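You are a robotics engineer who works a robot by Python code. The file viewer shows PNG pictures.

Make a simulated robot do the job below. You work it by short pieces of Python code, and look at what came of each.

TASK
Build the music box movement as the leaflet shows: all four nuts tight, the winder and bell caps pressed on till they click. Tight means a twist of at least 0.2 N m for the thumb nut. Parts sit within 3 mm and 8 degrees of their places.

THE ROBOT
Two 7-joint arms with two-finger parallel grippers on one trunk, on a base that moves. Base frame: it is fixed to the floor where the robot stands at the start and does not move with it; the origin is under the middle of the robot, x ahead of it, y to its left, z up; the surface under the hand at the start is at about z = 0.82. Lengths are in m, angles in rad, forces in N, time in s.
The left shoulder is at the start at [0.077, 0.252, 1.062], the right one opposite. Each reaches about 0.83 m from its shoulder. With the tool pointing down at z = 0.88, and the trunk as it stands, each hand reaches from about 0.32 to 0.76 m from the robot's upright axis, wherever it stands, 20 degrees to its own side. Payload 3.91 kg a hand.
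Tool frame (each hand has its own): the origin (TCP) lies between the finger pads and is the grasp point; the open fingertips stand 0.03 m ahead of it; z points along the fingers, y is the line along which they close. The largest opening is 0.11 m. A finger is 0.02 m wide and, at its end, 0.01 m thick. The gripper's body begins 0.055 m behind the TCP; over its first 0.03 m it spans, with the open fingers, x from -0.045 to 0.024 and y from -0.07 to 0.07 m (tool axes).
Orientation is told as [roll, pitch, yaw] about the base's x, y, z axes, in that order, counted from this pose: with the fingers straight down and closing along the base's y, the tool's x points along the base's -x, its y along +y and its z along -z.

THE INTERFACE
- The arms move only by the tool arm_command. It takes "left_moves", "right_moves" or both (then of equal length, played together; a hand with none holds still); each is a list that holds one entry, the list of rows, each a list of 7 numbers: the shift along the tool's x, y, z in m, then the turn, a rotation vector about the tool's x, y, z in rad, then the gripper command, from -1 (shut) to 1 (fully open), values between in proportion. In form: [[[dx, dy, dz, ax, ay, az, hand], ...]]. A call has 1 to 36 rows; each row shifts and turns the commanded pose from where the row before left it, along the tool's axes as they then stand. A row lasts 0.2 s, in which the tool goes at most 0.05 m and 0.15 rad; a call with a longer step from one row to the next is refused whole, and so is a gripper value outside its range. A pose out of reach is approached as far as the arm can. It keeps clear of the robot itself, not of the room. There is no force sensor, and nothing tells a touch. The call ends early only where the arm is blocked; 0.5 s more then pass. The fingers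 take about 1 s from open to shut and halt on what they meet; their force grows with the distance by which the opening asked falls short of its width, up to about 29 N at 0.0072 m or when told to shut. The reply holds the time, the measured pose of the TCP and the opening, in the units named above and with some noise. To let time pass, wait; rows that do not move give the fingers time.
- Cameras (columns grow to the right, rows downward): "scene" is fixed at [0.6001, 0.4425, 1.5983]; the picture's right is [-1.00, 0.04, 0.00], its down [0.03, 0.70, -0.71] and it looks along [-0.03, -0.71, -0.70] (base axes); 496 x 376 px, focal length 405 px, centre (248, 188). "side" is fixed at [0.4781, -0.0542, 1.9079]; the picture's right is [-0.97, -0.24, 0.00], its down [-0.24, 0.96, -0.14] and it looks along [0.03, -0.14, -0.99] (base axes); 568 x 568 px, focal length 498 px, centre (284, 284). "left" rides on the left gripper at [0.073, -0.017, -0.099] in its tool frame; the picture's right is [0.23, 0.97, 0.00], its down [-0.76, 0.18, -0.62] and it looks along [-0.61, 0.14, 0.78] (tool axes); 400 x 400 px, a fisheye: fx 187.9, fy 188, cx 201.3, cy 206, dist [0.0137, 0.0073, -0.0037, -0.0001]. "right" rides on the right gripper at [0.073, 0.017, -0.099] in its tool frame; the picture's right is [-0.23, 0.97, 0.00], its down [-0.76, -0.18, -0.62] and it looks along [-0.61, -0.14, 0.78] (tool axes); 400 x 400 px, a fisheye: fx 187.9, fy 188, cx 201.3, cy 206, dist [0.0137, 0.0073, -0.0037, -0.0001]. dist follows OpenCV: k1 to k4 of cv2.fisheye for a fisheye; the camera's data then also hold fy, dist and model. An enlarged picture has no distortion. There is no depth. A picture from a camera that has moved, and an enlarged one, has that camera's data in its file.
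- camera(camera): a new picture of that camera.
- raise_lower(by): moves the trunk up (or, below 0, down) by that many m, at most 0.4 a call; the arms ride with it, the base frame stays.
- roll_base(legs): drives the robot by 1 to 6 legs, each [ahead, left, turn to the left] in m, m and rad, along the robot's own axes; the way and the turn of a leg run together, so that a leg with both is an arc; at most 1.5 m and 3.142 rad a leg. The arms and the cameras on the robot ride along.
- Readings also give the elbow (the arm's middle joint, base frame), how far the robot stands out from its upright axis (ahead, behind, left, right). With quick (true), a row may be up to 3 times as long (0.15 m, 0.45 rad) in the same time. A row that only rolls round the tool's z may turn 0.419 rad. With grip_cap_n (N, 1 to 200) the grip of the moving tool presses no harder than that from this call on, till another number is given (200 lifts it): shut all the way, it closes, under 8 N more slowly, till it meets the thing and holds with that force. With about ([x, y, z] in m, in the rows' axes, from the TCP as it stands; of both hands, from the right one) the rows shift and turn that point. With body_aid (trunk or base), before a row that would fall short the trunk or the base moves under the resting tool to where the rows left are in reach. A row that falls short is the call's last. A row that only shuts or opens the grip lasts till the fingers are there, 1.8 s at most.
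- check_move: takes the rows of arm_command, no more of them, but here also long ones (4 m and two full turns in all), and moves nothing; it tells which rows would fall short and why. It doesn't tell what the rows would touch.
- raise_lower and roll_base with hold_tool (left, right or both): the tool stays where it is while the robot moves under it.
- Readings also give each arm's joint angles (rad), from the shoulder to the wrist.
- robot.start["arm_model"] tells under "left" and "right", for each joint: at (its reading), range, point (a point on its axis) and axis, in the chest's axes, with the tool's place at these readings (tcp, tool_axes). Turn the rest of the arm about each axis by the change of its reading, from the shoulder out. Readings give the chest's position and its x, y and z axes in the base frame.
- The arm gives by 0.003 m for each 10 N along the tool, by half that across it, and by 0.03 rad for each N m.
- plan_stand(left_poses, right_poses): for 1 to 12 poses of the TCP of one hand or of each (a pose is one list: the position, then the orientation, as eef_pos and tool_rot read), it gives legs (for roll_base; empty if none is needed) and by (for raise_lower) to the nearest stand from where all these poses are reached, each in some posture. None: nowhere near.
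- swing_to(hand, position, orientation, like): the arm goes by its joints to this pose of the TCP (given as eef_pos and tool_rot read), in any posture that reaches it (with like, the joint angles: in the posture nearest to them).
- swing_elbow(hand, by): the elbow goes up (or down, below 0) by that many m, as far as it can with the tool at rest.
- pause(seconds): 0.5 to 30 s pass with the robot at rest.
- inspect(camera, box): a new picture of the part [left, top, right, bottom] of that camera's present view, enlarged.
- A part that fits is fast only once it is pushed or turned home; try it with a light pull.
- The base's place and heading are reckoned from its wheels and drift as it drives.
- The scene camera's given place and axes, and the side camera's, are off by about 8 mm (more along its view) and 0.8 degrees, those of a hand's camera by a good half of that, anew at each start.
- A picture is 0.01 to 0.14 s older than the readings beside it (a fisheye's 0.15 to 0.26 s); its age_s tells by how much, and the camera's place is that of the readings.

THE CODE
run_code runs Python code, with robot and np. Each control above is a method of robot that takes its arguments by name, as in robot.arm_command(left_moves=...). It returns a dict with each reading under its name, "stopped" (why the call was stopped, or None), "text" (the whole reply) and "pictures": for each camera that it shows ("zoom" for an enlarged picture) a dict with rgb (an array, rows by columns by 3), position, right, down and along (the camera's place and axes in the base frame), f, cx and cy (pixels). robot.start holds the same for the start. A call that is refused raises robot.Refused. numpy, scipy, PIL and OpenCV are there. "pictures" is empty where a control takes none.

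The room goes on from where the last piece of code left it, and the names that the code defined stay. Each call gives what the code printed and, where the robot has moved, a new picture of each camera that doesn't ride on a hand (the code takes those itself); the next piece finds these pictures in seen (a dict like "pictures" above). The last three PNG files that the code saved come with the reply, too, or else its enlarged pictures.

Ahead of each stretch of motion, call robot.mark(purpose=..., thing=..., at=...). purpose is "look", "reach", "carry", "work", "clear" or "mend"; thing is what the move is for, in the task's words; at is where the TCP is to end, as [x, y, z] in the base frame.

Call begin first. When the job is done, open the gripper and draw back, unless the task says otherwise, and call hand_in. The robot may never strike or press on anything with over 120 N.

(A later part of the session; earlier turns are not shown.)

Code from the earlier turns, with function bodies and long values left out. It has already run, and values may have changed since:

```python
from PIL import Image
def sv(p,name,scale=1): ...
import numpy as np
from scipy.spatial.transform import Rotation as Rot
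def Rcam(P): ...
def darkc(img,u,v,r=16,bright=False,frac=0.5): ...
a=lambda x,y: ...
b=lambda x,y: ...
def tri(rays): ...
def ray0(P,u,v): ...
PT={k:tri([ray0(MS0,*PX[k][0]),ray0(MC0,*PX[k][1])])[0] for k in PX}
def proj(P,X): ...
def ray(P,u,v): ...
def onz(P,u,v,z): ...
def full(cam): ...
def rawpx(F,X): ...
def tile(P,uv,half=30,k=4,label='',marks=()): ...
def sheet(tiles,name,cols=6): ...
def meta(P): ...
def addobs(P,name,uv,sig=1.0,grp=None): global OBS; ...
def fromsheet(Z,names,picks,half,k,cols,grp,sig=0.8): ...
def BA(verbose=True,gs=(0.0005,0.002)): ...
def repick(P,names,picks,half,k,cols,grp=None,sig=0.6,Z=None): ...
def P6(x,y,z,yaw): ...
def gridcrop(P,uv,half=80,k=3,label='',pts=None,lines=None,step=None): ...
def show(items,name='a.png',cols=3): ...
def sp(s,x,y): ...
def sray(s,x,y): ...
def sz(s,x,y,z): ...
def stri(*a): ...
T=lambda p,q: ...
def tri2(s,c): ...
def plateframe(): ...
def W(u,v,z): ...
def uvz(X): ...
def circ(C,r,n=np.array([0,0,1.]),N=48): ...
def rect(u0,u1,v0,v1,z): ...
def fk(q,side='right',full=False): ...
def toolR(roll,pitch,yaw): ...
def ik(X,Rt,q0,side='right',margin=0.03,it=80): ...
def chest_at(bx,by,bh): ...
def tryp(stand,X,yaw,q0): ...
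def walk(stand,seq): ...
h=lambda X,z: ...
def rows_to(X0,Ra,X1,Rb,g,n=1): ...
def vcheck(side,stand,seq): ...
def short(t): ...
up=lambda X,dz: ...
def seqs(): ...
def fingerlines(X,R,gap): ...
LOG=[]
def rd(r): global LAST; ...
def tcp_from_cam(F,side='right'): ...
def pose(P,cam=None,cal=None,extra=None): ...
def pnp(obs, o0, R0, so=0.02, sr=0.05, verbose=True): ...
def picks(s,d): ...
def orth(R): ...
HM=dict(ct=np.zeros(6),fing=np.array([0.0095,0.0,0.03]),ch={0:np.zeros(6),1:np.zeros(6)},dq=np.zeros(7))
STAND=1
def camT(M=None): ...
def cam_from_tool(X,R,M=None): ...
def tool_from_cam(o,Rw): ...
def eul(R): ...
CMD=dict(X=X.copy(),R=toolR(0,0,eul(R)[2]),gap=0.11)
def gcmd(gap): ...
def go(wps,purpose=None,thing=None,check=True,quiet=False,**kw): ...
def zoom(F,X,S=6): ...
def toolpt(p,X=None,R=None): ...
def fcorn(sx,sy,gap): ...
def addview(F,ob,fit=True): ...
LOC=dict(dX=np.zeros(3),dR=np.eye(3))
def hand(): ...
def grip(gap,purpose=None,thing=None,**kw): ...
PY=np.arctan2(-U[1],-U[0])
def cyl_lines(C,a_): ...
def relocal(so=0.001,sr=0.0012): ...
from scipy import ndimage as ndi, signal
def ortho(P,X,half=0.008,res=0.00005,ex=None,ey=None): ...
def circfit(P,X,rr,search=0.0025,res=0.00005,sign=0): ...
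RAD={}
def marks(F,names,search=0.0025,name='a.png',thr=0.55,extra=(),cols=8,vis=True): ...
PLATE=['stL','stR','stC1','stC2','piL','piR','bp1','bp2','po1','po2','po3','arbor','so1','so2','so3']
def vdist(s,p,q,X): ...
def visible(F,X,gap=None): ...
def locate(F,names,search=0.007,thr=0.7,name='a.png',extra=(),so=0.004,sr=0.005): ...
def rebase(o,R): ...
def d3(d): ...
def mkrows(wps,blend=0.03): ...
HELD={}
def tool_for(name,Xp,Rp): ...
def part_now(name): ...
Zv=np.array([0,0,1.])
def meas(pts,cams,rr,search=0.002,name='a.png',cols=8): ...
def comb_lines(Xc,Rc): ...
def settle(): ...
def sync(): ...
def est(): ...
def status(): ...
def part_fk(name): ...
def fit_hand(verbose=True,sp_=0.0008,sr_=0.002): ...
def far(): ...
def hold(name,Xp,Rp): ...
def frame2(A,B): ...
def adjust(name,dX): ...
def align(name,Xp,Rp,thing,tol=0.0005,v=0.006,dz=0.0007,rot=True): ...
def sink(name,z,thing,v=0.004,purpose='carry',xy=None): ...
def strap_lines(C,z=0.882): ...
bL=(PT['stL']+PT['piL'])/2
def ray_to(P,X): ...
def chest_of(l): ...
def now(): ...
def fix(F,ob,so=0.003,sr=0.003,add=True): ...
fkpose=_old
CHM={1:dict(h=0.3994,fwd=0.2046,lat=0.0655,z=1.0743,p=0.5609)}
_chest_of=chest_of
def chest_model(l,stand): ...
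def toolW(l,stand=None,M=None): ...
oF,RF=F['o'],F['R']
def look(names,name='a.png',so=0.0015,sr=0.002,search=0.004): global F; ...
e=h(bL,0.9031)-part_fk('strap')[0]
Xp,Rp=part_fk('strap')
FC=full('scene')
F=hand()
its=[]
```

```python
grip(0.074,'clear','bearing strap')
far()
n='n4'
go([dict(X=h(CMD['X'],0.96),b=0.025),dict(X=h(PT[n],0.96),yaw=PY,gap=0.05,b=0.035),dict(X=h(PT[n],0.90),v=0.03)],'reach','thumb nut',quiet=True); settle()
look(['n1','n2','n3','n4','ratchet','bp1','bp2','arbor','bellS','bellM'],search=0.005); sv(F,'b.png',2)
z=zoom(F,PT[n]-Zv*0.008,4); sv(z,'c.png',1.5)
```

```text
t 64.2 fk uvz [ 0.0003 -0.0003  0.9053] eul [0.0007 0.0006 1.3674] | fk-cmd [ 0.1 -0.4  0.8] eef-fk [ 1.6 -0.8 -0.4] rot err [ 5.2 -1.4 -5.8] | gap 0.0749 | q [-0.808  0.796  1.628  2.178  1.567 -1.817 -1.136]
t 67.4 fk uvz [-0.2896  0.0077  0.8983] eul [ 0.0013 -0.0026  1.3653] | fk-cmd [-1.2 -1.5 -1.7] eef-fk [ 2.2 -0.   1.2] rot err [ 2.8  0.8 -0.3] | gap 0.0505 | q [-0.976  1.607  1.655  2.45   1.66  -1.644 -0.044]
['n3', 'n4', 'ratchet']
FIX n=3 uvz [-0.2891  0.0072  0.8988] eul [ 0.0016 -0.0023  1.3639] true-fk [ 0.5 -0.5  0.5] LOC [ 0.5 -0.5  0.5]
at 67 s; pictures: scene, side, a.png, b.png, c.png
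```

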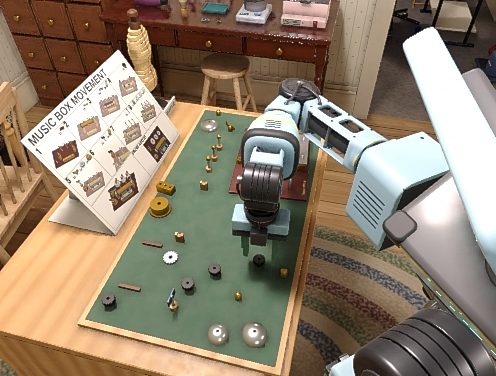

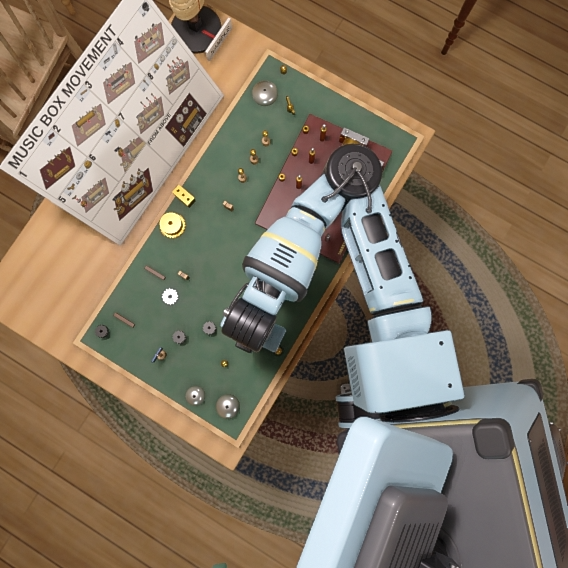

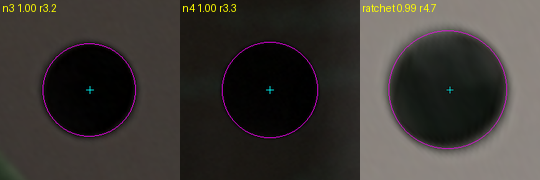

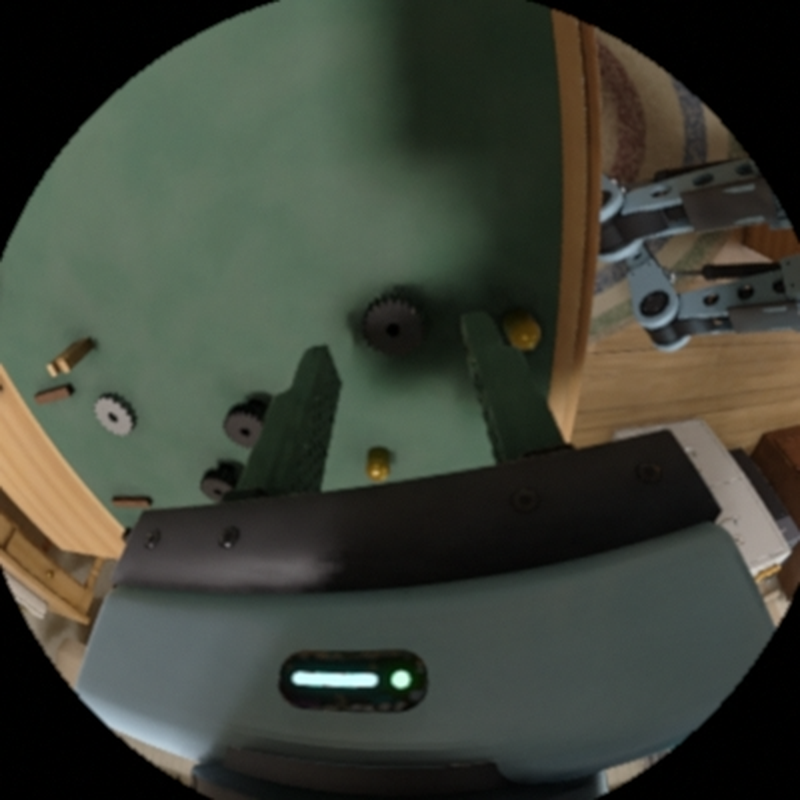

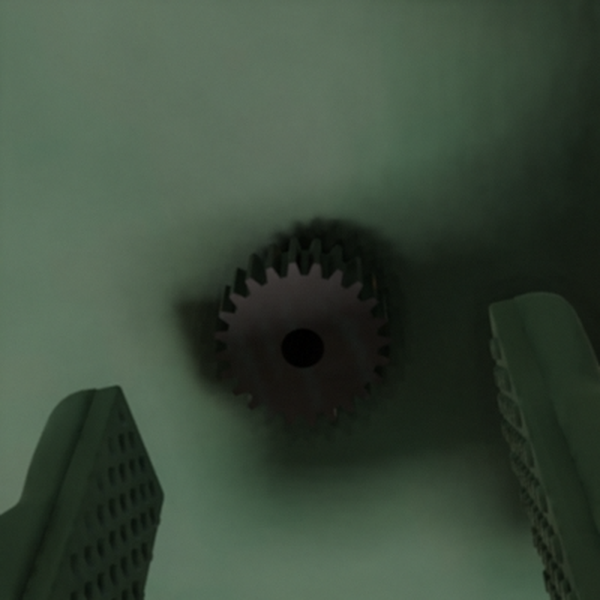

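```python
def descend(Xt,yaw,thing,zmid,purpose='reach',gap=None,R=None):
    R=toolR(0,0,yaw) if R is None else R
    w=dict(X=h(Xt,zmid),R=R,v=0.01)
    if gap is not None: w['gap']=gap
    go([w],purpose,thing)
    go([dict(X=CMD['X']+Xt-fkpose()[0],v=0.006)],purpose,thing)
def intool(X): 
    Xt,R=fkpose(); return R.T@(X-Xt)
descend(h(PT[n],0.8725),PY,'thumb nut',0.882)
F=hand(); 
grip(0.0,grip_cap_n=25)
look(['n3','ratchet','n2'],name=None)
m=meas(dict(n=PT[n]),[F,full('scene')],(0.003,0.0036),search=0.003)
print(intool(m[('n','right')]))
z=zoom(F,PT[n]-Zv*0.004,5); z['rgb']=np.clip((z['rgb']/255.)**0.6*255,0,255).astype(np.uint8); sv(z,'c.png',1.5)
```

```text
t 68.2 fk uvz [-0.2878  0.01    0.8822] eul [ 0.0002 -0.0029  1.3651] | fk-cmd [0.6 0.7 0.2] eef-fk [-0.9 -0.4  0.1] rot err [ 2.9 -0.4 -0.5] | gap 0.0505 | q [-1.     1.599  1.613  2.447  1.607 -1.602 -0.059]
t 69.0 fk uvz [-0.2884  0.0092  0.8725] eul [ 0.0015 -0.0004  1.3645] | fk-cmd [0.7 0.7 0.2] eef-fk [-1.6 -0.2 -0.5] rot err [ 0.7  1.4 -1.1] | gap 0.0505 | q [-1.016  1.602  1.59   2.449  1.578 -1.58  -0.054]
t 70.3 fk uvz [-0.289   0.0091  0.8724] eul [-0.0001  0.0067  1.3645] | fk-cmd [0.1 0.6 0.1] eef-fk [-1.5 -0.2 -0.6] rot err [-6.6  1.3 -1.1] | gap 0.0245 | q [-1.014  1.609  1.588  2.449  1.576 -1.587 -0.047]
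['n3', 'ratchet']
FIX n=2 uvz [-0.2889  0.0091  0.8724] eul [0.0002 0.0067 1.3642] true-fk [ 0.1  0.  -0.1] LOC [ 0.6 -0.5  0.4]
n right offset [ 0.  -0.1  0. ] score 1.00
n scene offset [ 0.1 -0.1  0. ] score 0.99
  n tri [-0.2884  0.0091  0.8511] pred [-0.2884  0.0092  0.851 ] err 0.00
[ 0.0003 -0.      0.0214]
at 70 s; pictures: scene, side, a.png, c.png
```

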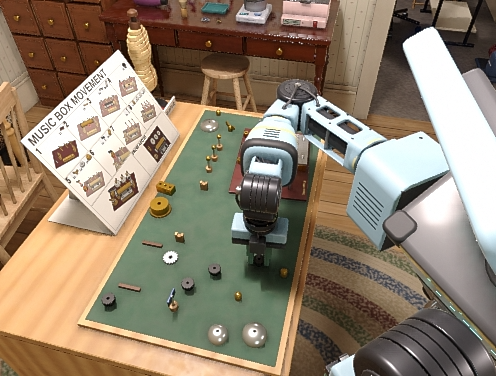

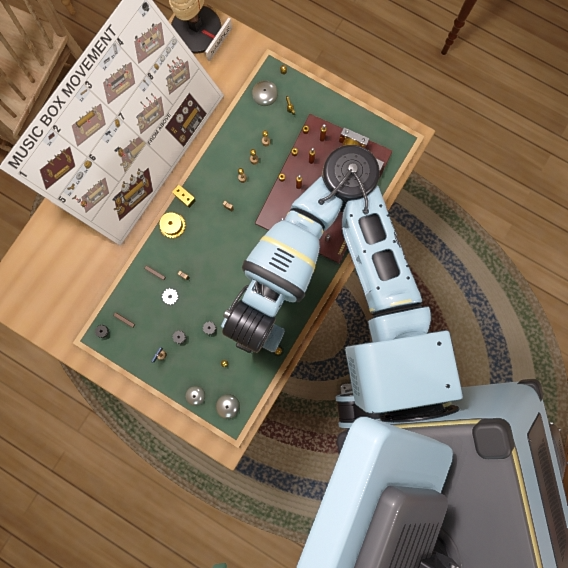

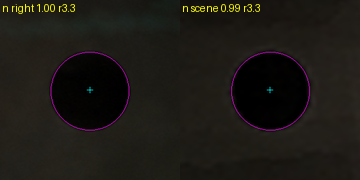

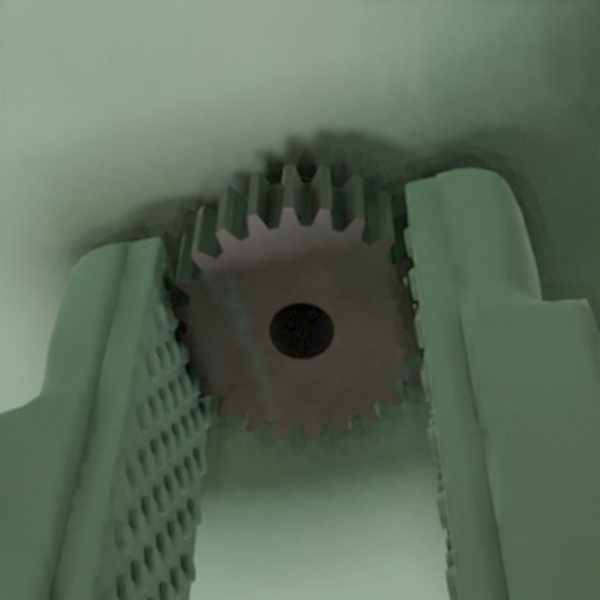

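```python
def Rz(a_): return Rot.from_euler('z',a_).as_matrix()
def hold_round(name,Xbottom):
    X,R=fkpose(); hold(name,Xbottom,Rz(eul(R)[2]))
hold_round('nut',h(m[('n','right')],0.829))
stud='stC1'; Y0=2.8
Xh,Rh=tool_for('nut',h(PT[stud],PT[stud][2]+0.014),Rz(Y0))
wp=[dict(X=h(CMD['X'],0.885),v=0.02,b=0),dict(X=h(CMD['X'],0.965),b=0.03),dict(X=h(Xh,0.97),R=Rh,b=0.025),dict(X=Xh,v=0.02)]
go(wp,'carry','thumb nut',quiet=True); settle(); print(LAST['text'].split('right joints')[-1][:80])
look(PLATE); sv(F,'b.png',2)
Xp,Rp=part_fk('nut'); print(uvz(Xp))
m=meas(dict(n=Xp+Rp[:,2]*0.022),[F,full('scene'),full('side')],(0.003,0.0036),search=0.003,name='c.png')
```

```text
t 74.5 fk uvz [ 0.0527 -0.0653  0.9373] eul [-0.0023  0.0114  2.8037] | fk-cmd [0.7 1.3 0.1] eef-fk [ 1.1 -0.6  0.6] rot err [ 0.8 -5.3  3.7] | gap 0.0245 | q [-0.895  0.567  1.801  2.178  1.656 -1.852 -2.798]
time_s: 74.5
left_eef_pos: [0.4791, 0.339, 1.1206]
left_tool_rot: [0.0, 0.0, 0.3
['stL', 'stR', 'stC2', 'piL', 'piR', 'bp1', 'bp2', 'po1', 'arbor']
FIX n=9 uvz [ 0.0527 -0.0654  0.9379] eul [-0.0013  0.0087  2.804 ] true-fk [ 0.  -0.1  0.6] LOC [ 0.6 -0.6  1. ]
[ 0.0527 -0.0649  0.8945]
n right offset [ 0.  -0.1  0. ] score 1.00
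n scene offset [1.6 0.3 0. ] score 0.13
n side offset [-2.7  0.4  0. ] score 0.01
at 74 s; pictures: scene, side, a.png, b.png, c.png
```

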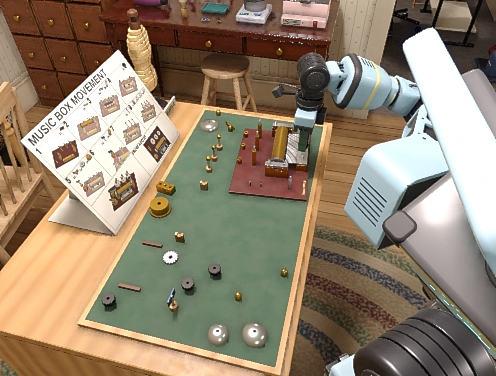

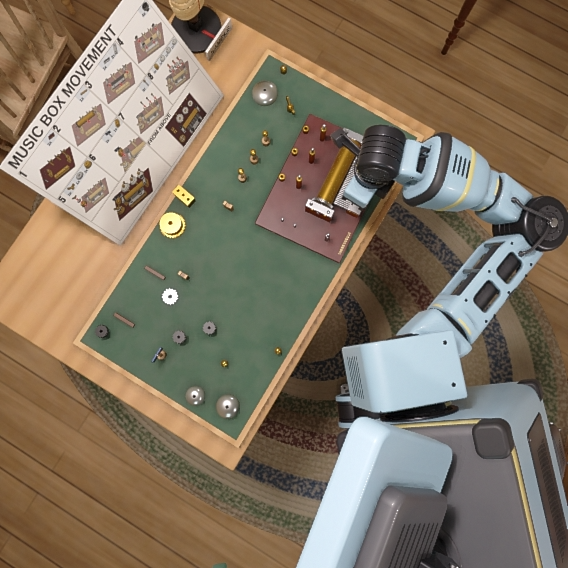

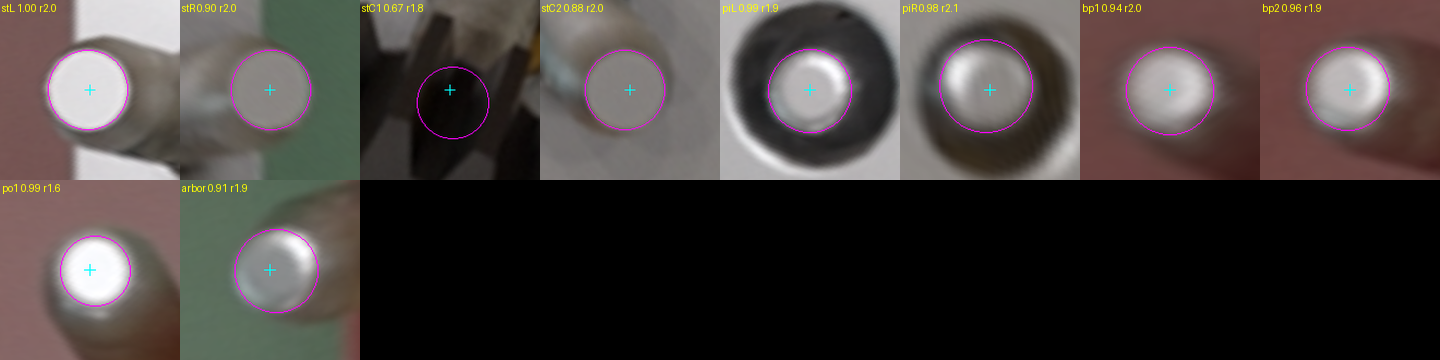

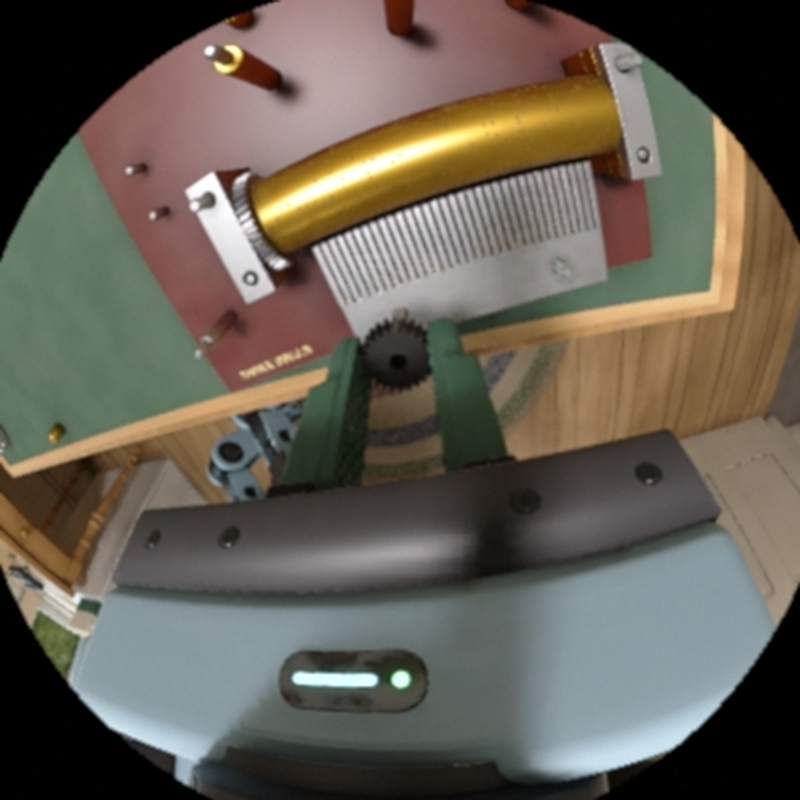

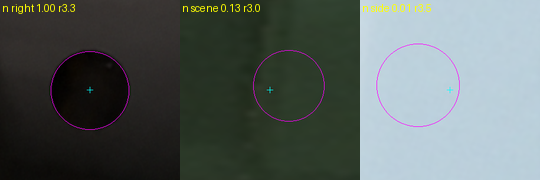

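```python
def step_to(name,Xp,thing,R=None,v=0.005,purpose='carry',quiet=True):
    if R is not None:
        t,_=HELD[name]; sync(); go([dict(X=Xp-R@t,R=R,v=v)],purpose,thing,quiet=quiet)
    else: go([dict(X=CMD['X']+Xp-part_fk(name)[0],v=v)],purpose,thing,quiet=quiet)
LM=['stL','stR','stC2','piL','piR','bp1','bp2','po1','arbor']
step_to('nut',up(PT[stud],0.005),'thumb nut',R=toolR(0,0,Y0)); settle(); look(LM,name=None); print('err',d3(part_fk('nut')[0]-PT[stud]))
step_to('nut',up(PT[stud],0.0008),'thumb nut',v=0.003); settle(); look(LM); print('err',d3(part_fk('nut')[0]-PT[stud]))
```

```text
t 75.7 fk uvz [ 0.0527 -0.065   0.9276] eul [0.0004 0.0023 2.8041] | fk-cmd [ 0.6  1.3 -0.6] eef-fk [-0.4 -0.3 -1.5] rot err [-1.2 -2.   4.1] | gap 0.0245 | q [-0.888  0.564  1.766  2.182  1.634 -1.836 -2.8  ]
['stL', 'stR', 'stC2', 'piL', 'piR', 'bp1', 'bp2', 'po1', 'arbor']
FIX n=9 uvz [ 0.0527 -0.0653  0.9271] eul [0.0015 0.0001 2.8039] true-fk [ 0.  -0.3 -0.5] LOC [ 0.6 -1.   0.5]
err [0.7 1.  4. ]
t 76.9 fk uvz [ 0.052  -0.067   0.9233] eul [ 0.0009 -0.0012  2.8031] | fk-cmd [-0.  -0.7 -0.7] eef-fk [-0.7 -0.4  0.3] rot err [ 0.9  1.  -0.8] | gap 0.0245 | q [-0.883  0.557  1.754  2.189  1.627 -1.831 -2.8  ]
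['stL', 'stC2', 'piL', 'piR', 'bp1', 'bp2', 'po1', 'arbor']
FIX n=8 uvz [ 0.0519 -0.0664  0.9235] eul [0.002  0.0003 2.8039] true-fk [-0.1  0.5  0.2] LOC [ 0.5 -0.4  0.7]
err [-0.1 -0.1  0.3]
at 77 s; pictures: scene, side, a.png
```

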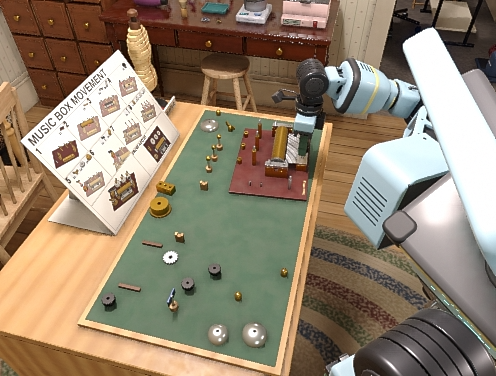

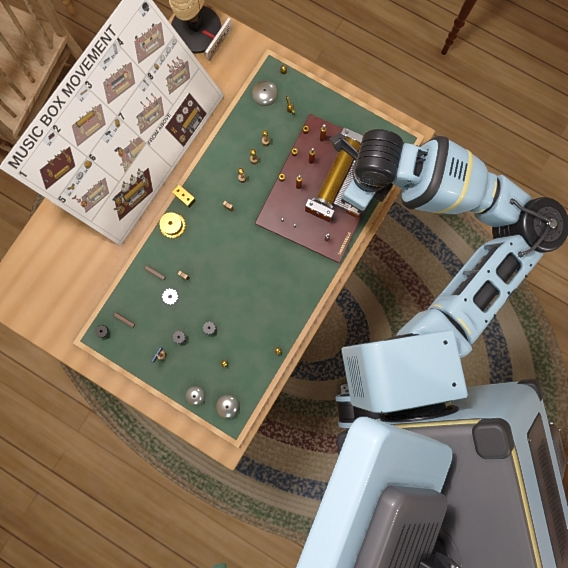

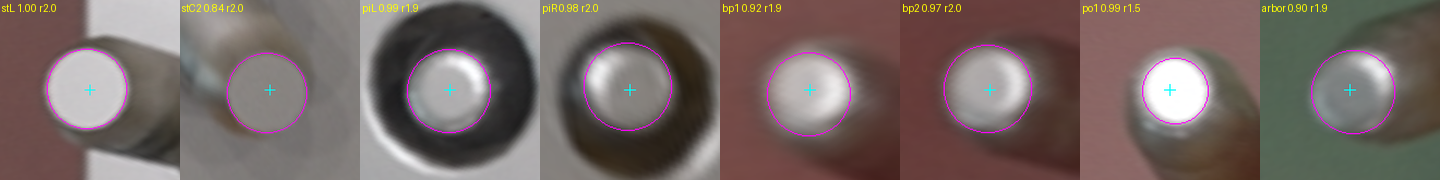

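```python
def peek(names,name=None,**kw):
    X,R=CMD['X'].copy(),CMD['R'].copy(); ob=look(names,name=name,**kw); CMD['X'],CMD['R']=X,R; return ob
def nutstate(stud,name='c.png'):
    "height of the nut's top from the hand camera ray through its hole, taken to lie on the stud's axis"
    Xp,Rp=part_fk('nut'); X=Xp+Rp[:,2]*0.022; z=zoom(F,X); Xc,sc,r,im=circfit(z,X,(0.003,0.0036),0.004)
    o,d=ray_to(F,Xc); S=PT[stud]; t=np.linalg.lstsq(d[:2,None],S[:2]-o[:2],rcond=None)[0][0]; Xn=o+t*d
    print('nut top by ray',np.round(Xn[2],4),'side miss',d3(Xn-S)[:2],'| by grip',uvz(X),'slip',np.round(CMD['R'].T@(Xc-X)*1000,2),'sc %.2f'%sc,'| push mm',np.round((fkpose()[0]-CMD['X'])[2]*1000,1))
    return Xn
for i in range(3):
    go([dict(X=up(CMD['X'],-0.0032),v=0.002)],'work','thumb nut',quiet=True); settle(); peek(LM); nutstate(stud)
    if (fkpose()[0]-CMD['X'])[2]>0.0016: break
z=zoom(F,up(PT[stud],0.008),5); z['rgb']=np.clip((z['rgb']/255.)**0.6*255,0,255).astype(np.uint8); sv(z,'c.png',1.5)
FC=full('scene'); z=zoom(FC,up(PT[stud],0.008)); sv(z,'b.png',1.5)
```

```text
t 78.0 fk uvz [ 0.052  -0.0665  0.9208] eul [ 0.0021 -0.0003  2.8033] | fk-cmd [ 0.2 -0.1  0.5] eef-fk [1.2 0.3 1. ] rot err [ 0.1  0.6 -0.6] | gap 0.0245 | q [-0.881  0.555  1.745  2.19   1.621 -1.826 -2.801]
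['stL', 'stC2', 'piL', 'piR', 'bp1', 'bp2', 'po1', 'arbor']
FIX n=8 uvz [ 0.0518 -0.0664  0.9209] eul [0.0025 0.0003 2.8043] true-fk [-0.2  0.1  0. ] LOC [ 0.3 -0.3  0.8]
nut top by ray 0.8992 side miss [-0.2  0.1] | by grip [ 0.0518 -0.0661  0.8995] slip [ 0.15 -0.02  0.  ] sc 0.56 | push mm 0.6
t 79.3 fk uvz [ 0.0516 -0.0662  0.9173] eul [0.0026 0.0001 2.8055] | fk-cmd [-0.2  0.2  0.2] eef-fk [-1.1  0.6 -1.3] rot err [-0.5  0.4  1.6] | gap 0.0245 | q [-0.878  0.553  1.733  2.192  1.613 -1.819 -2.803]
['stL', 'stC2', 'piL', 'piR', 'bp1', 'bp2', 'po1', 'arbor']
FIX n=8 uvz [ 0.0518 -0.0664  0.9172] eul [0.0023 0.0004 2.8044] true-fk [ 0.2 -0.1 -0.1] LOC [ 0.4 -0.4  0.6]
nut top by ray 0.8955 side miss [-0.2  0.1] | by grip [ 0.0519 -0.0661  0.8958] slip [ 0.2  -0.03  0.  ] sc 0.59 | push mm 0.1
t 80.5 fk uvz [ 0.0522 -0.0662  0.9152] eul [0.0031 0.0009 2.8047] | fk-cmd [0.4 0.2 1.3] eef-fk [0.2 0.1 0.8] rot err [-1.2 -0.1  0.8] | gap 0.0245 | q [-0.876  0.552  1.726  2.192  1.607 -1.815 -2.805]
['stL', 'stC2', 'piL', 'piR', 'bp1', 'bp2', 'arbor']
FIX n=7 uvz [ 0.0521 -0.0664  0.9156] eul [ 0.0015 -0.0009  2.8042] true-fk [-0.2 -0.2  0.5] LOC [ 0.3 -0.6  1.1]
nut top by ray 0.8938 side miss [ 0. -0.] | by grip [ 0.0521 -0.0661  0.8942] slip [ 0.2  -0.03  0.  ] sc 0.60 | push mm 1.7
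at 81 s; pictures: scene, side, c.png, b.png
```

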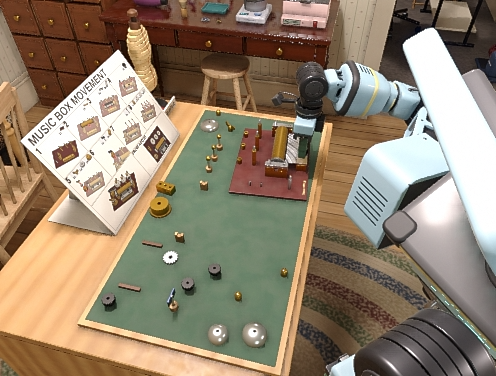

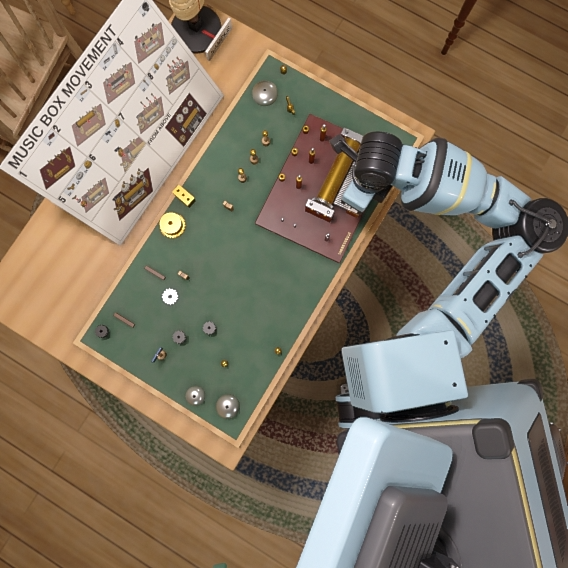

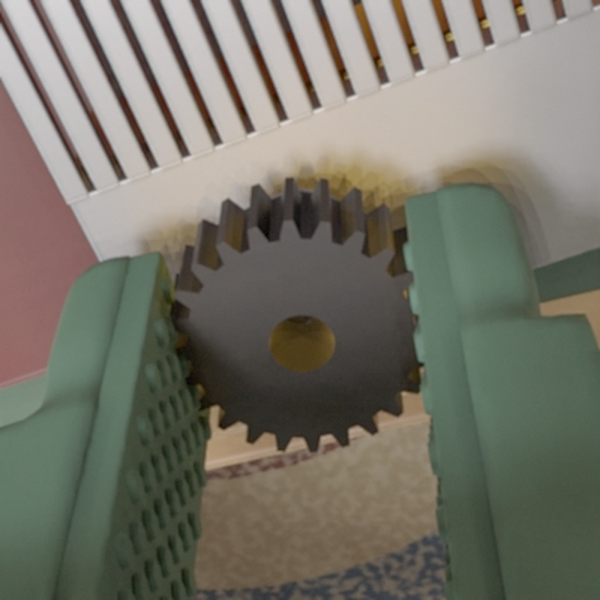

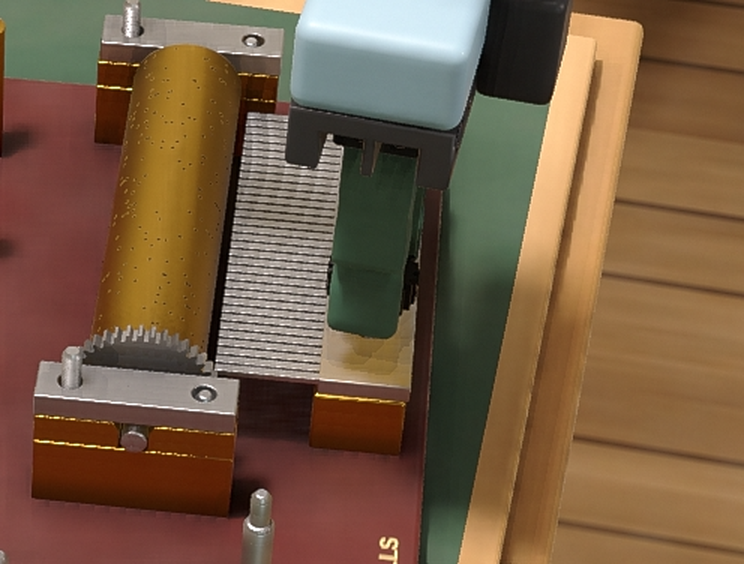

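```python
def roll(ang,thing,step=0.4,dz=0.0,purpose='work',quiet=False,gap=None,**kw):
    n=int(np.ceil(abs(ang)/step-1e-9)); g=gcmd(CMD['gap'] if gap is None else gap)
    rows=[[0,0,dz/n,0,0,ang/n,g] for _ in range(n)]
    t=robot.check_move(right_moves=[rows])['text']
    if 'every row is in reach' not in t: raise RuntimeError(t)
    Xn=CMD['X']+CMD['R'][:,2]*dz
    robot.mark(purpose=purpose,thing=thing,at=[round(float(a),4) for a in Xn])
    r=rd(robot.arm_command(right_moves=[rows],**kw)); CMD['X']=Xn; CMD['R']=CMD['R']@Rz(ang)
    if gap is not None: CMD['gap']=gap
    if r['stopped']: print('STOPPED',r['stopped'],r['text'])
    if not quiet: status()
    return r
def plate_check(P=None,names=('arbor','bp1','bp2','po1','po2','po3','piL','piR','so1','so3')):
    import io,contextlib
    P=P or full('side'); out={}
    for k in names:
        z=zoom(P,PT[k]); Xc,sc,r,im=circfit(z,PT[k],RAD[k],0.003)
        if sc>0.85: out[k]=tuple(map(float,d3(Xc-PT[k])[:2]))
    print('plate',P['cam'],out); return out
def nutpic(name='c.png'):
    Xp,Rp=part_fk('nut'); X=Xp+Rp[:,2]*0.022; z=zoom(F,X,4); Xt,R=fkpose()
    im=ortho(z,X,0.018,0.0001,ex=R[:,1],ey=-R[:,0]); im=np.clip((im/255.)**0.6*255,0,255).astype(np.uint8)
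    g=ndi.gaussian_filter(im.astype(float).sum(2),1); t=np.linspace(-0.75,0.75,200); c=im.shape[0]//2
    prof=np.mean([ndi.map_coordinates(g,[c-r*np.cos(t),c+r*np.sin(t)],order=1) for r in (128,132,136)],0); prof-=ndi.gaussian_filter1d(prof,20)
    ph=np.angle((prof*np.exp(1j*24*t)).sum())/24; print('tooth phase deg %.1f'%np.degrees(ph))
    if name: Image.fromarray(im).save(name)
    return im
nutpic('b.png')
roll(1.6,'thumb nut',quiet=True); settle(); peek(PLATE); nutstate(stud); nutpic(); plate_check()
```

```text
tooth phase deg -7.1
t 82.2 fk uvz [ 0.0515 -0.0661  0.9156] eul [0.0029 0.0012 1.1972] | fk-cmd [-0.4  0.3  1.7] eef-fk [ 0.7 -1.3 -0.4] rot err [ 1.9  2.8 -6.7] | gap 0.0245 | q [-0.906  0.55   1.726  2.192  1.62  -1.789 -1.197]
['stR', 'stC2', 'piR', 'po2']
FIX n=4 uvz [ 0.0519 -0.0664  0.9155] eul [ 0.0013 -0.0027  1.2011] true-fk [ 0.4 -0.3 -0. ] LOC [ 0.7 -0.9  1.1]
nut top by ray 0.8936 side miss [-0.1 -0.2] | by grip [ 0.0521 -0.0665  0.8941] slip [0.06 0.04 0.  ] sc 0.79 | push mm 1.6
tooth phase deg 0.6
plate side {'arbor': (0.0, -0.2), 'bp1': (-0.2, -0.1), 'bp2': (-0.1, -0.0), 'po1': (-0.0, -0.1), 'po2': (0.1, 0.1), 'po3': (0.1, -0.1), 'piL': (-0.1, -0.2), 'so1': (-0.4, -0.2), 'so3': (-0.1, -0.0)}
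at 82 s; pictures: scene, side, b.png, c.png
```

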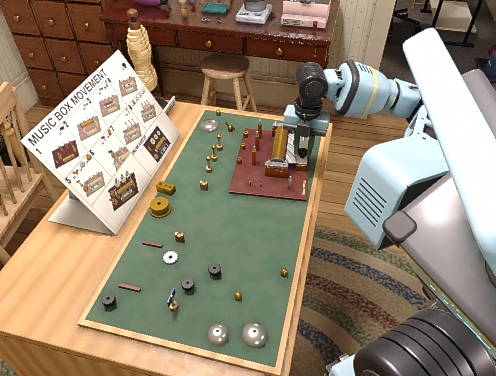

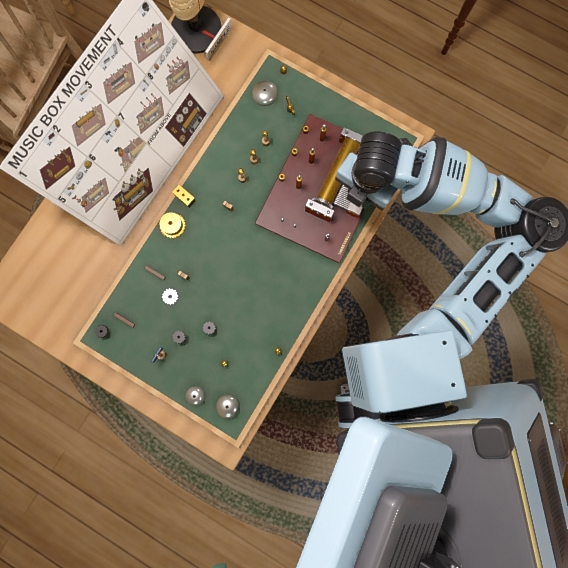

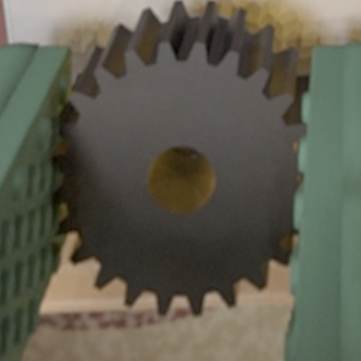

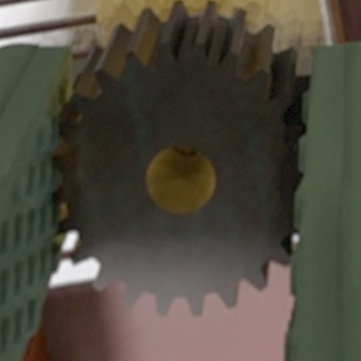

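```python
go([dict(X=up(CMD['X'],-0.0022),v=0.002)],'work','thumb nut',quiet=True); settle(); peek(PLATE); nutstate(stud)
FC=full('scene'); X=h(PT[stud],0.88); z=zoom(FC,X)
L=[circ(h(PT[stud],zz),r_) for zz,r_ in ((0.868,0.007),(0.8935,0.0145))]
show([gridcrop(z,proj(z,X),60,6,'',None,L),gridcrop(z,proj(z,X),60,6,'')],'a.png')
```

```text
t 83.3 fk uvz [ 0.052  -0.0662  0.9151] eul [ 0.0006 -0.0022  1.2009] | fk-cmd [0.2 0.2 3.4] eef-fk [-0.2 -0.2  0.4] rot err [ 4.2 -0.6 -3. ] | gap 0.0245 | q [-0.906  0.55   1.724  2.192  1.618 -1.787 -1.197]
['stR', 'stC2', 'piR', 'po2']
FIX n=4 uvz [ 0.052  -0.0666  0.9156] eul [-0.0005 -0.0044  1.2019] true-fk [-0.  -0.3  0.5] LOC [ 0.7 -1.3  1.6]
nut top by ray 0.8935 side miss [-0.1 -0.3] | by grip [ 0.0522 -0.0665  0.8942] slip [0.06 0.04 0.  ] sc 0.79 | push mm 3.9
at 83 s; pictures: scene, side, a.png
```

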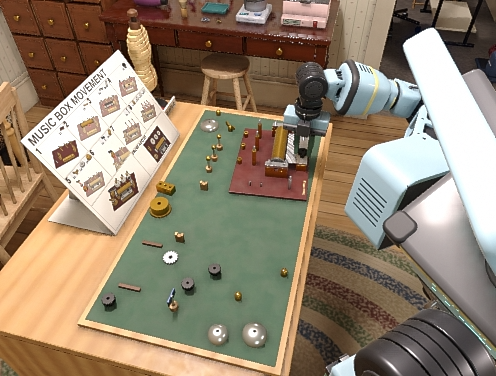

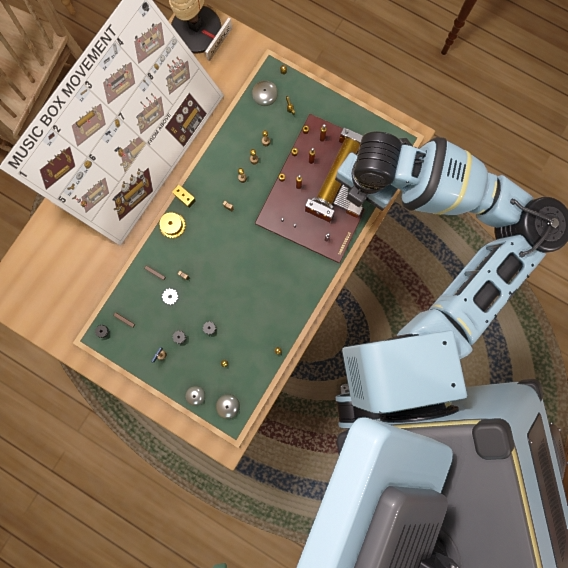

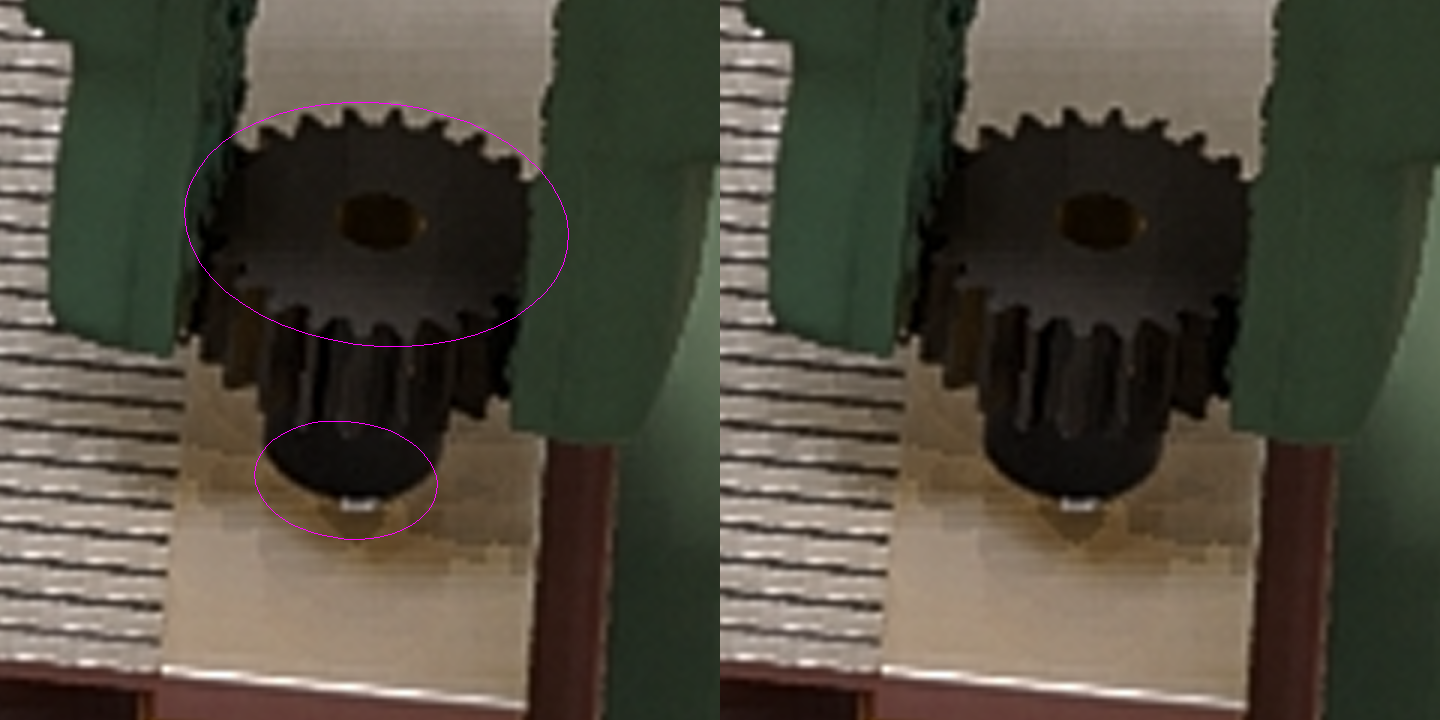

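```python
ims=[]
for i in range(2):
    roll(2.0,'thumb nut',quiet=True); settle(); peek(PLATE); Xn=nutstate(stud); ims.append(Image.fromarray(nutpic(None))); pc=plate_check()
    if Xn[2]<0.8906 or max(abs(np.array(list(pc.values()))).ravel())>0.8: break
sheet(ims,'c.png')
```

```text
t 85.2 fk uvz [ 0.0529 -0.0659  0.9154] eul [ 0.0035 -0.0008 -0.7972] | fk-cmd [1.  0.5 3.6] eef-fk [-1.1  0.4  0.9] rot err [ 3.8 -3.4 -1.1] | gap 0.0242 | q [-0.948  0.545  1.724  2.19   1.632 -1.747  0.798]
['stL', 'piL', 'bp1', 'bp2', 'arbor']
FIX n=5 uvz [ 0.0521 -0.0662  0.9152] eul [-0.0006 -0.0012 -0.804 ] true-fk [-0.8 -0.3 -0.1] LOC [-0.1 -1.6  1.5]
nut top by ray 0.8935 side miss [ 0.1 -0.2] | by grip [ 0.052  -0.0665  0.8938] slip [-0.04  0.03  0.  ] sc 0.60 | push mm 3.5
tooth phase deg -6.7
plate side {'arbor': (0.0, -0.2), 'bp1': (-0.2, -0.1), 'bp2': (-0.1, -0.0), 'po1': (-0.1, -0.1), 'po2': (0.0, -0.1), 'po3': (0.1, 0.0), 'piL': (-0.2, -0.2), 'so1': (-0.4, -0.2), 'so3': (-0.1, -0.0)}
t 87.2 fk uvz [ 0.0512 -0.0671  0.9148] eul [-0.0003 -0.0036 -2.8048] | fk-cmd [-0.7 -0.7  3.1] eef-fk [ 0.8 -0.3 -0.6] rot err [ 1.1  3.2 -8.7] | gap 0.0242 | q [-0.953  0.543  1.733  2.192  1.641 -1.751  2.8  ]
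['stL', 'piL', 'piR', 'bp2', 'arbor']
FIX n=5 uvz [ 0.0519 -0.0663  0.9146] eul [ 0.0032 -0.008  -2.8029] true-fk [ 0.8  0.8 -0.1] LOC [ 0.7 -0.8  1.4]
nut top by ray 0.8932 side miss [-0.2 -0.1] | by grip [ 0.0519 -0.0662  0.8932] slip [ 0.07 -0.02 -0.  ] sc 0.54 | push mm 2.9
tooth phase deg -6.9
plate side {'arbor': (0.0, -0.2), 'bp1': (-0.2, -0.1), 'bp2': (-0.1, -0.1), 'po1': (-0.0, -0.1), 'po2': (0.0, -0.2), 'po3': (0.1, 0.0), 'piL': (-0.2, -0.2), 'so1': (-0.4, -0.2), 'so3': (-0.1, -0.1)}
at 87 s; pictures: scene, side, c.png
```

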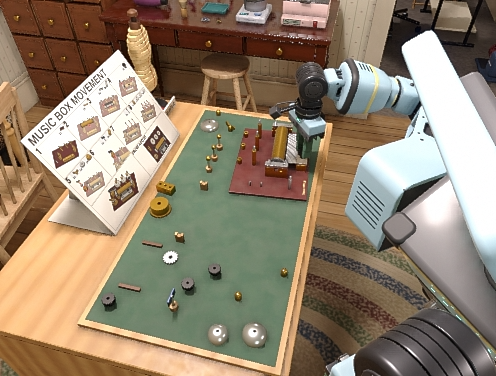

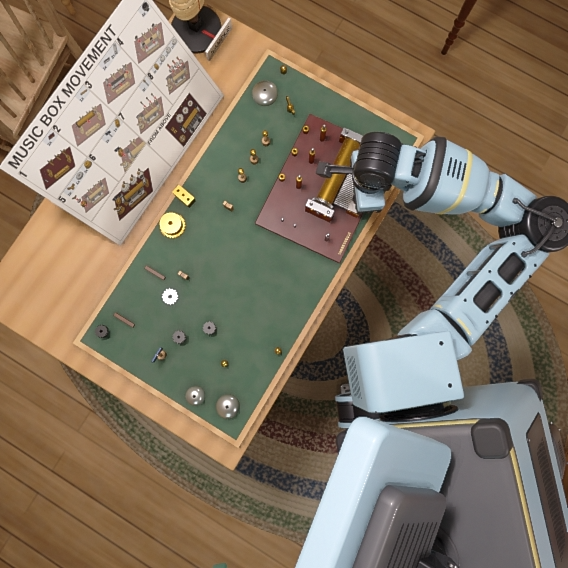

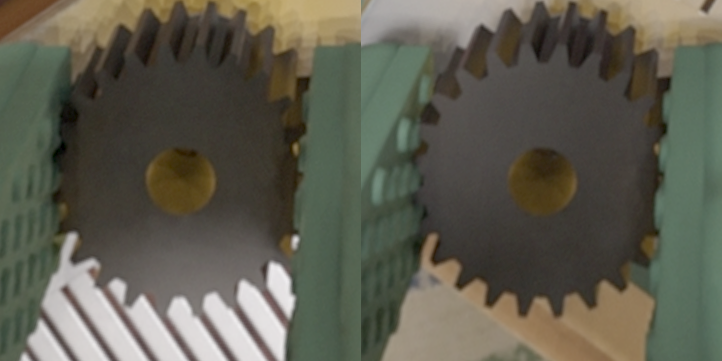

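```python
def stroke(stud,back,fwd,cap,open_=0.040,dz_open=0.0,recentre=True):
    "open, wind the wrist back, shut, turn clockwise"
    rows=[]; X=CMD['X'].copy(); R=CMD['R'].copy(); g0,g1=gcmd(open_),-1.0
    if back>0:
        d=np.array([0,0,dz_open])
        rows.append([*map(float,R.T@d),0,0,0,g0] if abs(dz_open)>1e-6 else [0,0,0,0,0,0,g0])
        if abs(dz_open)>1e-6: rows.append([0,0,0,0,0,0,g0])
        n=int(np.ceil(back/0.41)); rows+=[[0,0,0,0,0,-back/n,g0]]*n; rows.append([0,0,0,0,0,0,g1]); X=X+d
    if fwd>0:
        n=int(np.ceil(fwd/0.41)); rows+=[[0,0,0,0,0,fwd/n,g1]]*n
    t=robot.check_move(right_moves=[rows])['text']
    if 'every row is in reach' not in t: raise RuntimeError(t)
    robot.mark(purpose='work',thing='thumb nut',at=[round(float(a),4) for a in X])
    r=rd(robot.arm_command(right_moves=[rows],grip_cap_n=cap)); CMD['X']=X; CMD['R']=R@Rz(fwd-back); CMD['gap']=0.0
    if r['stopped']: print('STOPPED',r['stopped'])
def report(stud):
    settle(); peek(PLATE); Xn=nutstate(stud); im=Image.fromarray(nutpic(None)); pc=plate_check(names=('arbor','bp1','po3','so3','piL')); return Xn,im,pc
stroke(stud,5.6,0,20,dz_open=0.0015)
Xn,im1,pc=report(stud)
stroke(stud,0,5.6,20)
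Xn,im2,pc=report(stud)
sheet([im1,im2],'c.png')
```

```text
t 92.5 fk uvz [ 0.052  -0.0663  0.9144] eul [ 0.0027 -0.0024  2.8022] | fk-cmd [0.1 0.1 1.2] eef-fk [ 0.1  0.7 -0.8] rot err [ 0.3  2.8 -1.8] | gap 0.025 | q [-0.841  0.557  1.719  2.192  1.592 -1.843 -2.801]
['stL', 'stC2', 'piL', 'piR', 'bp1', 'bp2', 'arbor']
FIX n=7 uvz [ 0.0522 -0.066   0.9137] eul [ 0.0003 -0.0031  2.8027] true-fk [ 0.2  0.3 -0.7] LOC [ 0.9 -0.4  0.7]
nut top by ray 0.8929 side miss [ 0.1 -0. ] | by grip [ 0.0522 -0.0657  0.8923] slip [-0.78 -0.15 -0.  ] sc 0.56 | push mm 0.5
tooth phase deg -1.4
plate side {'arbor': (0.0, -0.2), 'bp1': (-0.2, -0.1), 'po3': (0.1, 0.1), 'so3': (-0.1, -0.1), 'piL': (-0.2, -0.2)}
t 96.8 fk uvz [ 0.0523 -0.0662  0.9125] eul [-0.0054 -0.0027 -2.7978] | fk-cmd [ 0.4  0.2 -0.7] eef-fk [ 0.2  0.6 -0.4] rot err [ 6.1  4.  -1.7] | gap 0.025 | q [-0.944  0.543  1.717  2.19   1.634 -1.747  2.793]
['stL', 'piL', 'piR', 'bp2', 'arbor']
FIX n=5 uvz [ 0.052 -0.066  0.913] eul [-0.0039 -0.0043 -2.7993] true-fk [-0.3  0.2  0.6] LOC [ 0.6 -0.2  1.2]
nut top by ray 0.8924 side miss [-0.1 -0. ] | by grip [ 0.0518 -0.0659  0.8916] slip [-0.77 -0.18  0.  ] sc 0.54 | push mm -0.2
tooth phase deg -1.0
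plate side {'arbor': (-0.0, -0.2), 'bp1': (-0.2, -0.1), 'po3': (0.1, 0.0), 'so3': (-0.1, -0.1), 'piL': (-0.2, -0.2)}
at 97 s; pictures: scene, side, c.png
```

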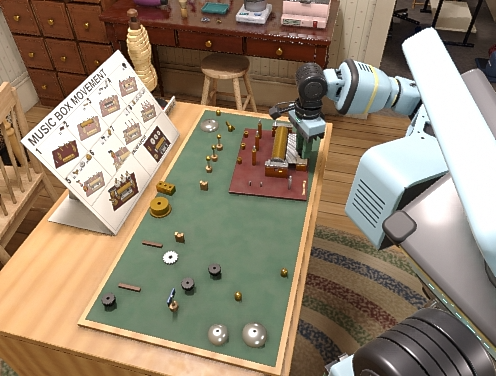

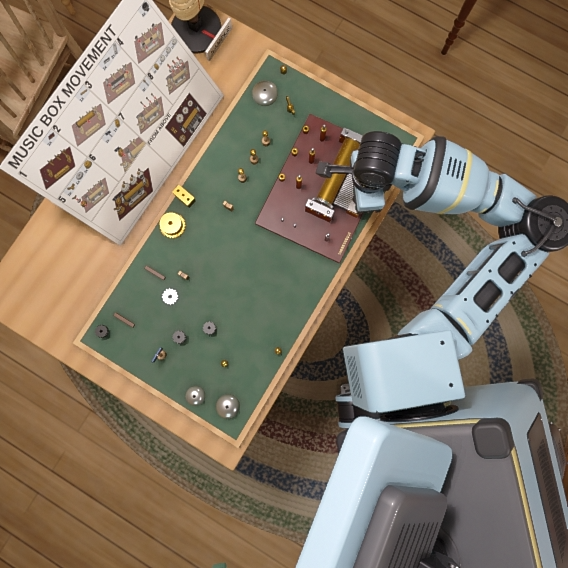

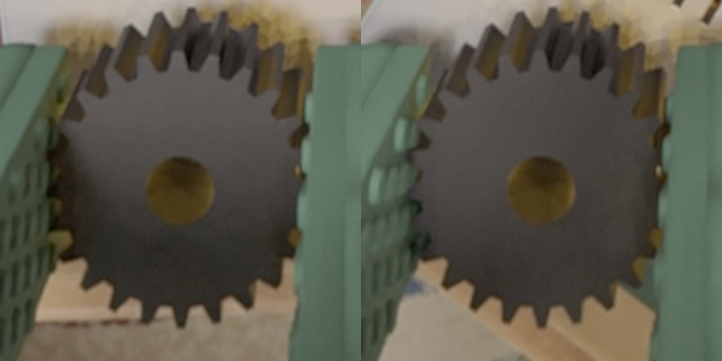

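```python
ims=[]
for i in range(2):
    stroke(stud,5.6,5.6,20,dz_open=0)
    Xn,im,pc=report(stud); ims.append(im)
    if Xn[2]<0.8912 or max(abs(np.array(list(pc.values()))).ravel())>0.8: break
sheet(ims,'c.png')
```

```text
t 105.0 fk uvz [ 0.052  -0.0656  0.9144] eul [-0.002  -0.0054 -2.8023] | fk-cmd [0.1 0.8 1.2] eef-fk [ 0.2 -1.2 -0.4] rot err [ 2.   5.4 -6.2] | gap 0.025 | q [-0.946  0.545  1.721  2.19   1.635 -1.749  2.798]
['stL', 'piL', 'piR', 'bp2', 'arbor']
FIX n=5 uvz [ 0.0519 -0.0659  0.9139] eul [-0.002  -0.0058 -2.8024] true-fk [-0.  -0.3 -0.5] LOC [ 0.5 -0.5  0.7]
nut top by ray 0.8912 side miss [-0.1 -0. ] | by grip [ 0.0518 -0.0658  0.8925] slip [ 0.37  0.17 -0.  ] sc 0.56 | push mm 0.7
tooth phase deg 5.9
plate side {'arbor': (-0.0, -0.2), 'bp1': (-0.2, -0.1), 'po3': (0.1, 0.0), 'so3': (-0.1, -0.1), 'piL': (-0.1, -0.2)}
t 113.1 fk uvz [ 0.0523 -0.0664  0.914 ] eul [ 0.0012 -0.0086 -2.8026] | fk-cmd [ 0.5 -0.   0.8] eef-fk [-0.4  0.2  0.1] rot err [-2.   7.3 -6.5] | gap 0.0246 | q [-0.953  0.543  1.721  2.192  1.634 -1.744  2.798]
['stL', 'piL', 'piR', 'bp2', 'arbor']
FIX n=5 uvz [ 0.0519 -0.0662  0.9141] eul [ 0.0014 -0.0078 -2.8036] true-fk [-0.4  0.2  0. ] LOC [ 0.1 -0.3  0.7]
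nut top by ray 0.8905 side miss [-0.1 -0. ] | by grip [ 0.0519 -0.0661  0.8927] slip [ 1.25  0.36 -0.  ] sc 0.57 | push mm 0.9
tooth phase deg -2.5
plate side {'arbor': (-0.0, -0.2), 'bp1': (-0.2, -0.1), 'po3': (0.1, 0.0), 'so3': (-0.1, -0.1), 'piL': (-0.1, -0.2)}
at 113 s; pictures: scene, side, c.png
```

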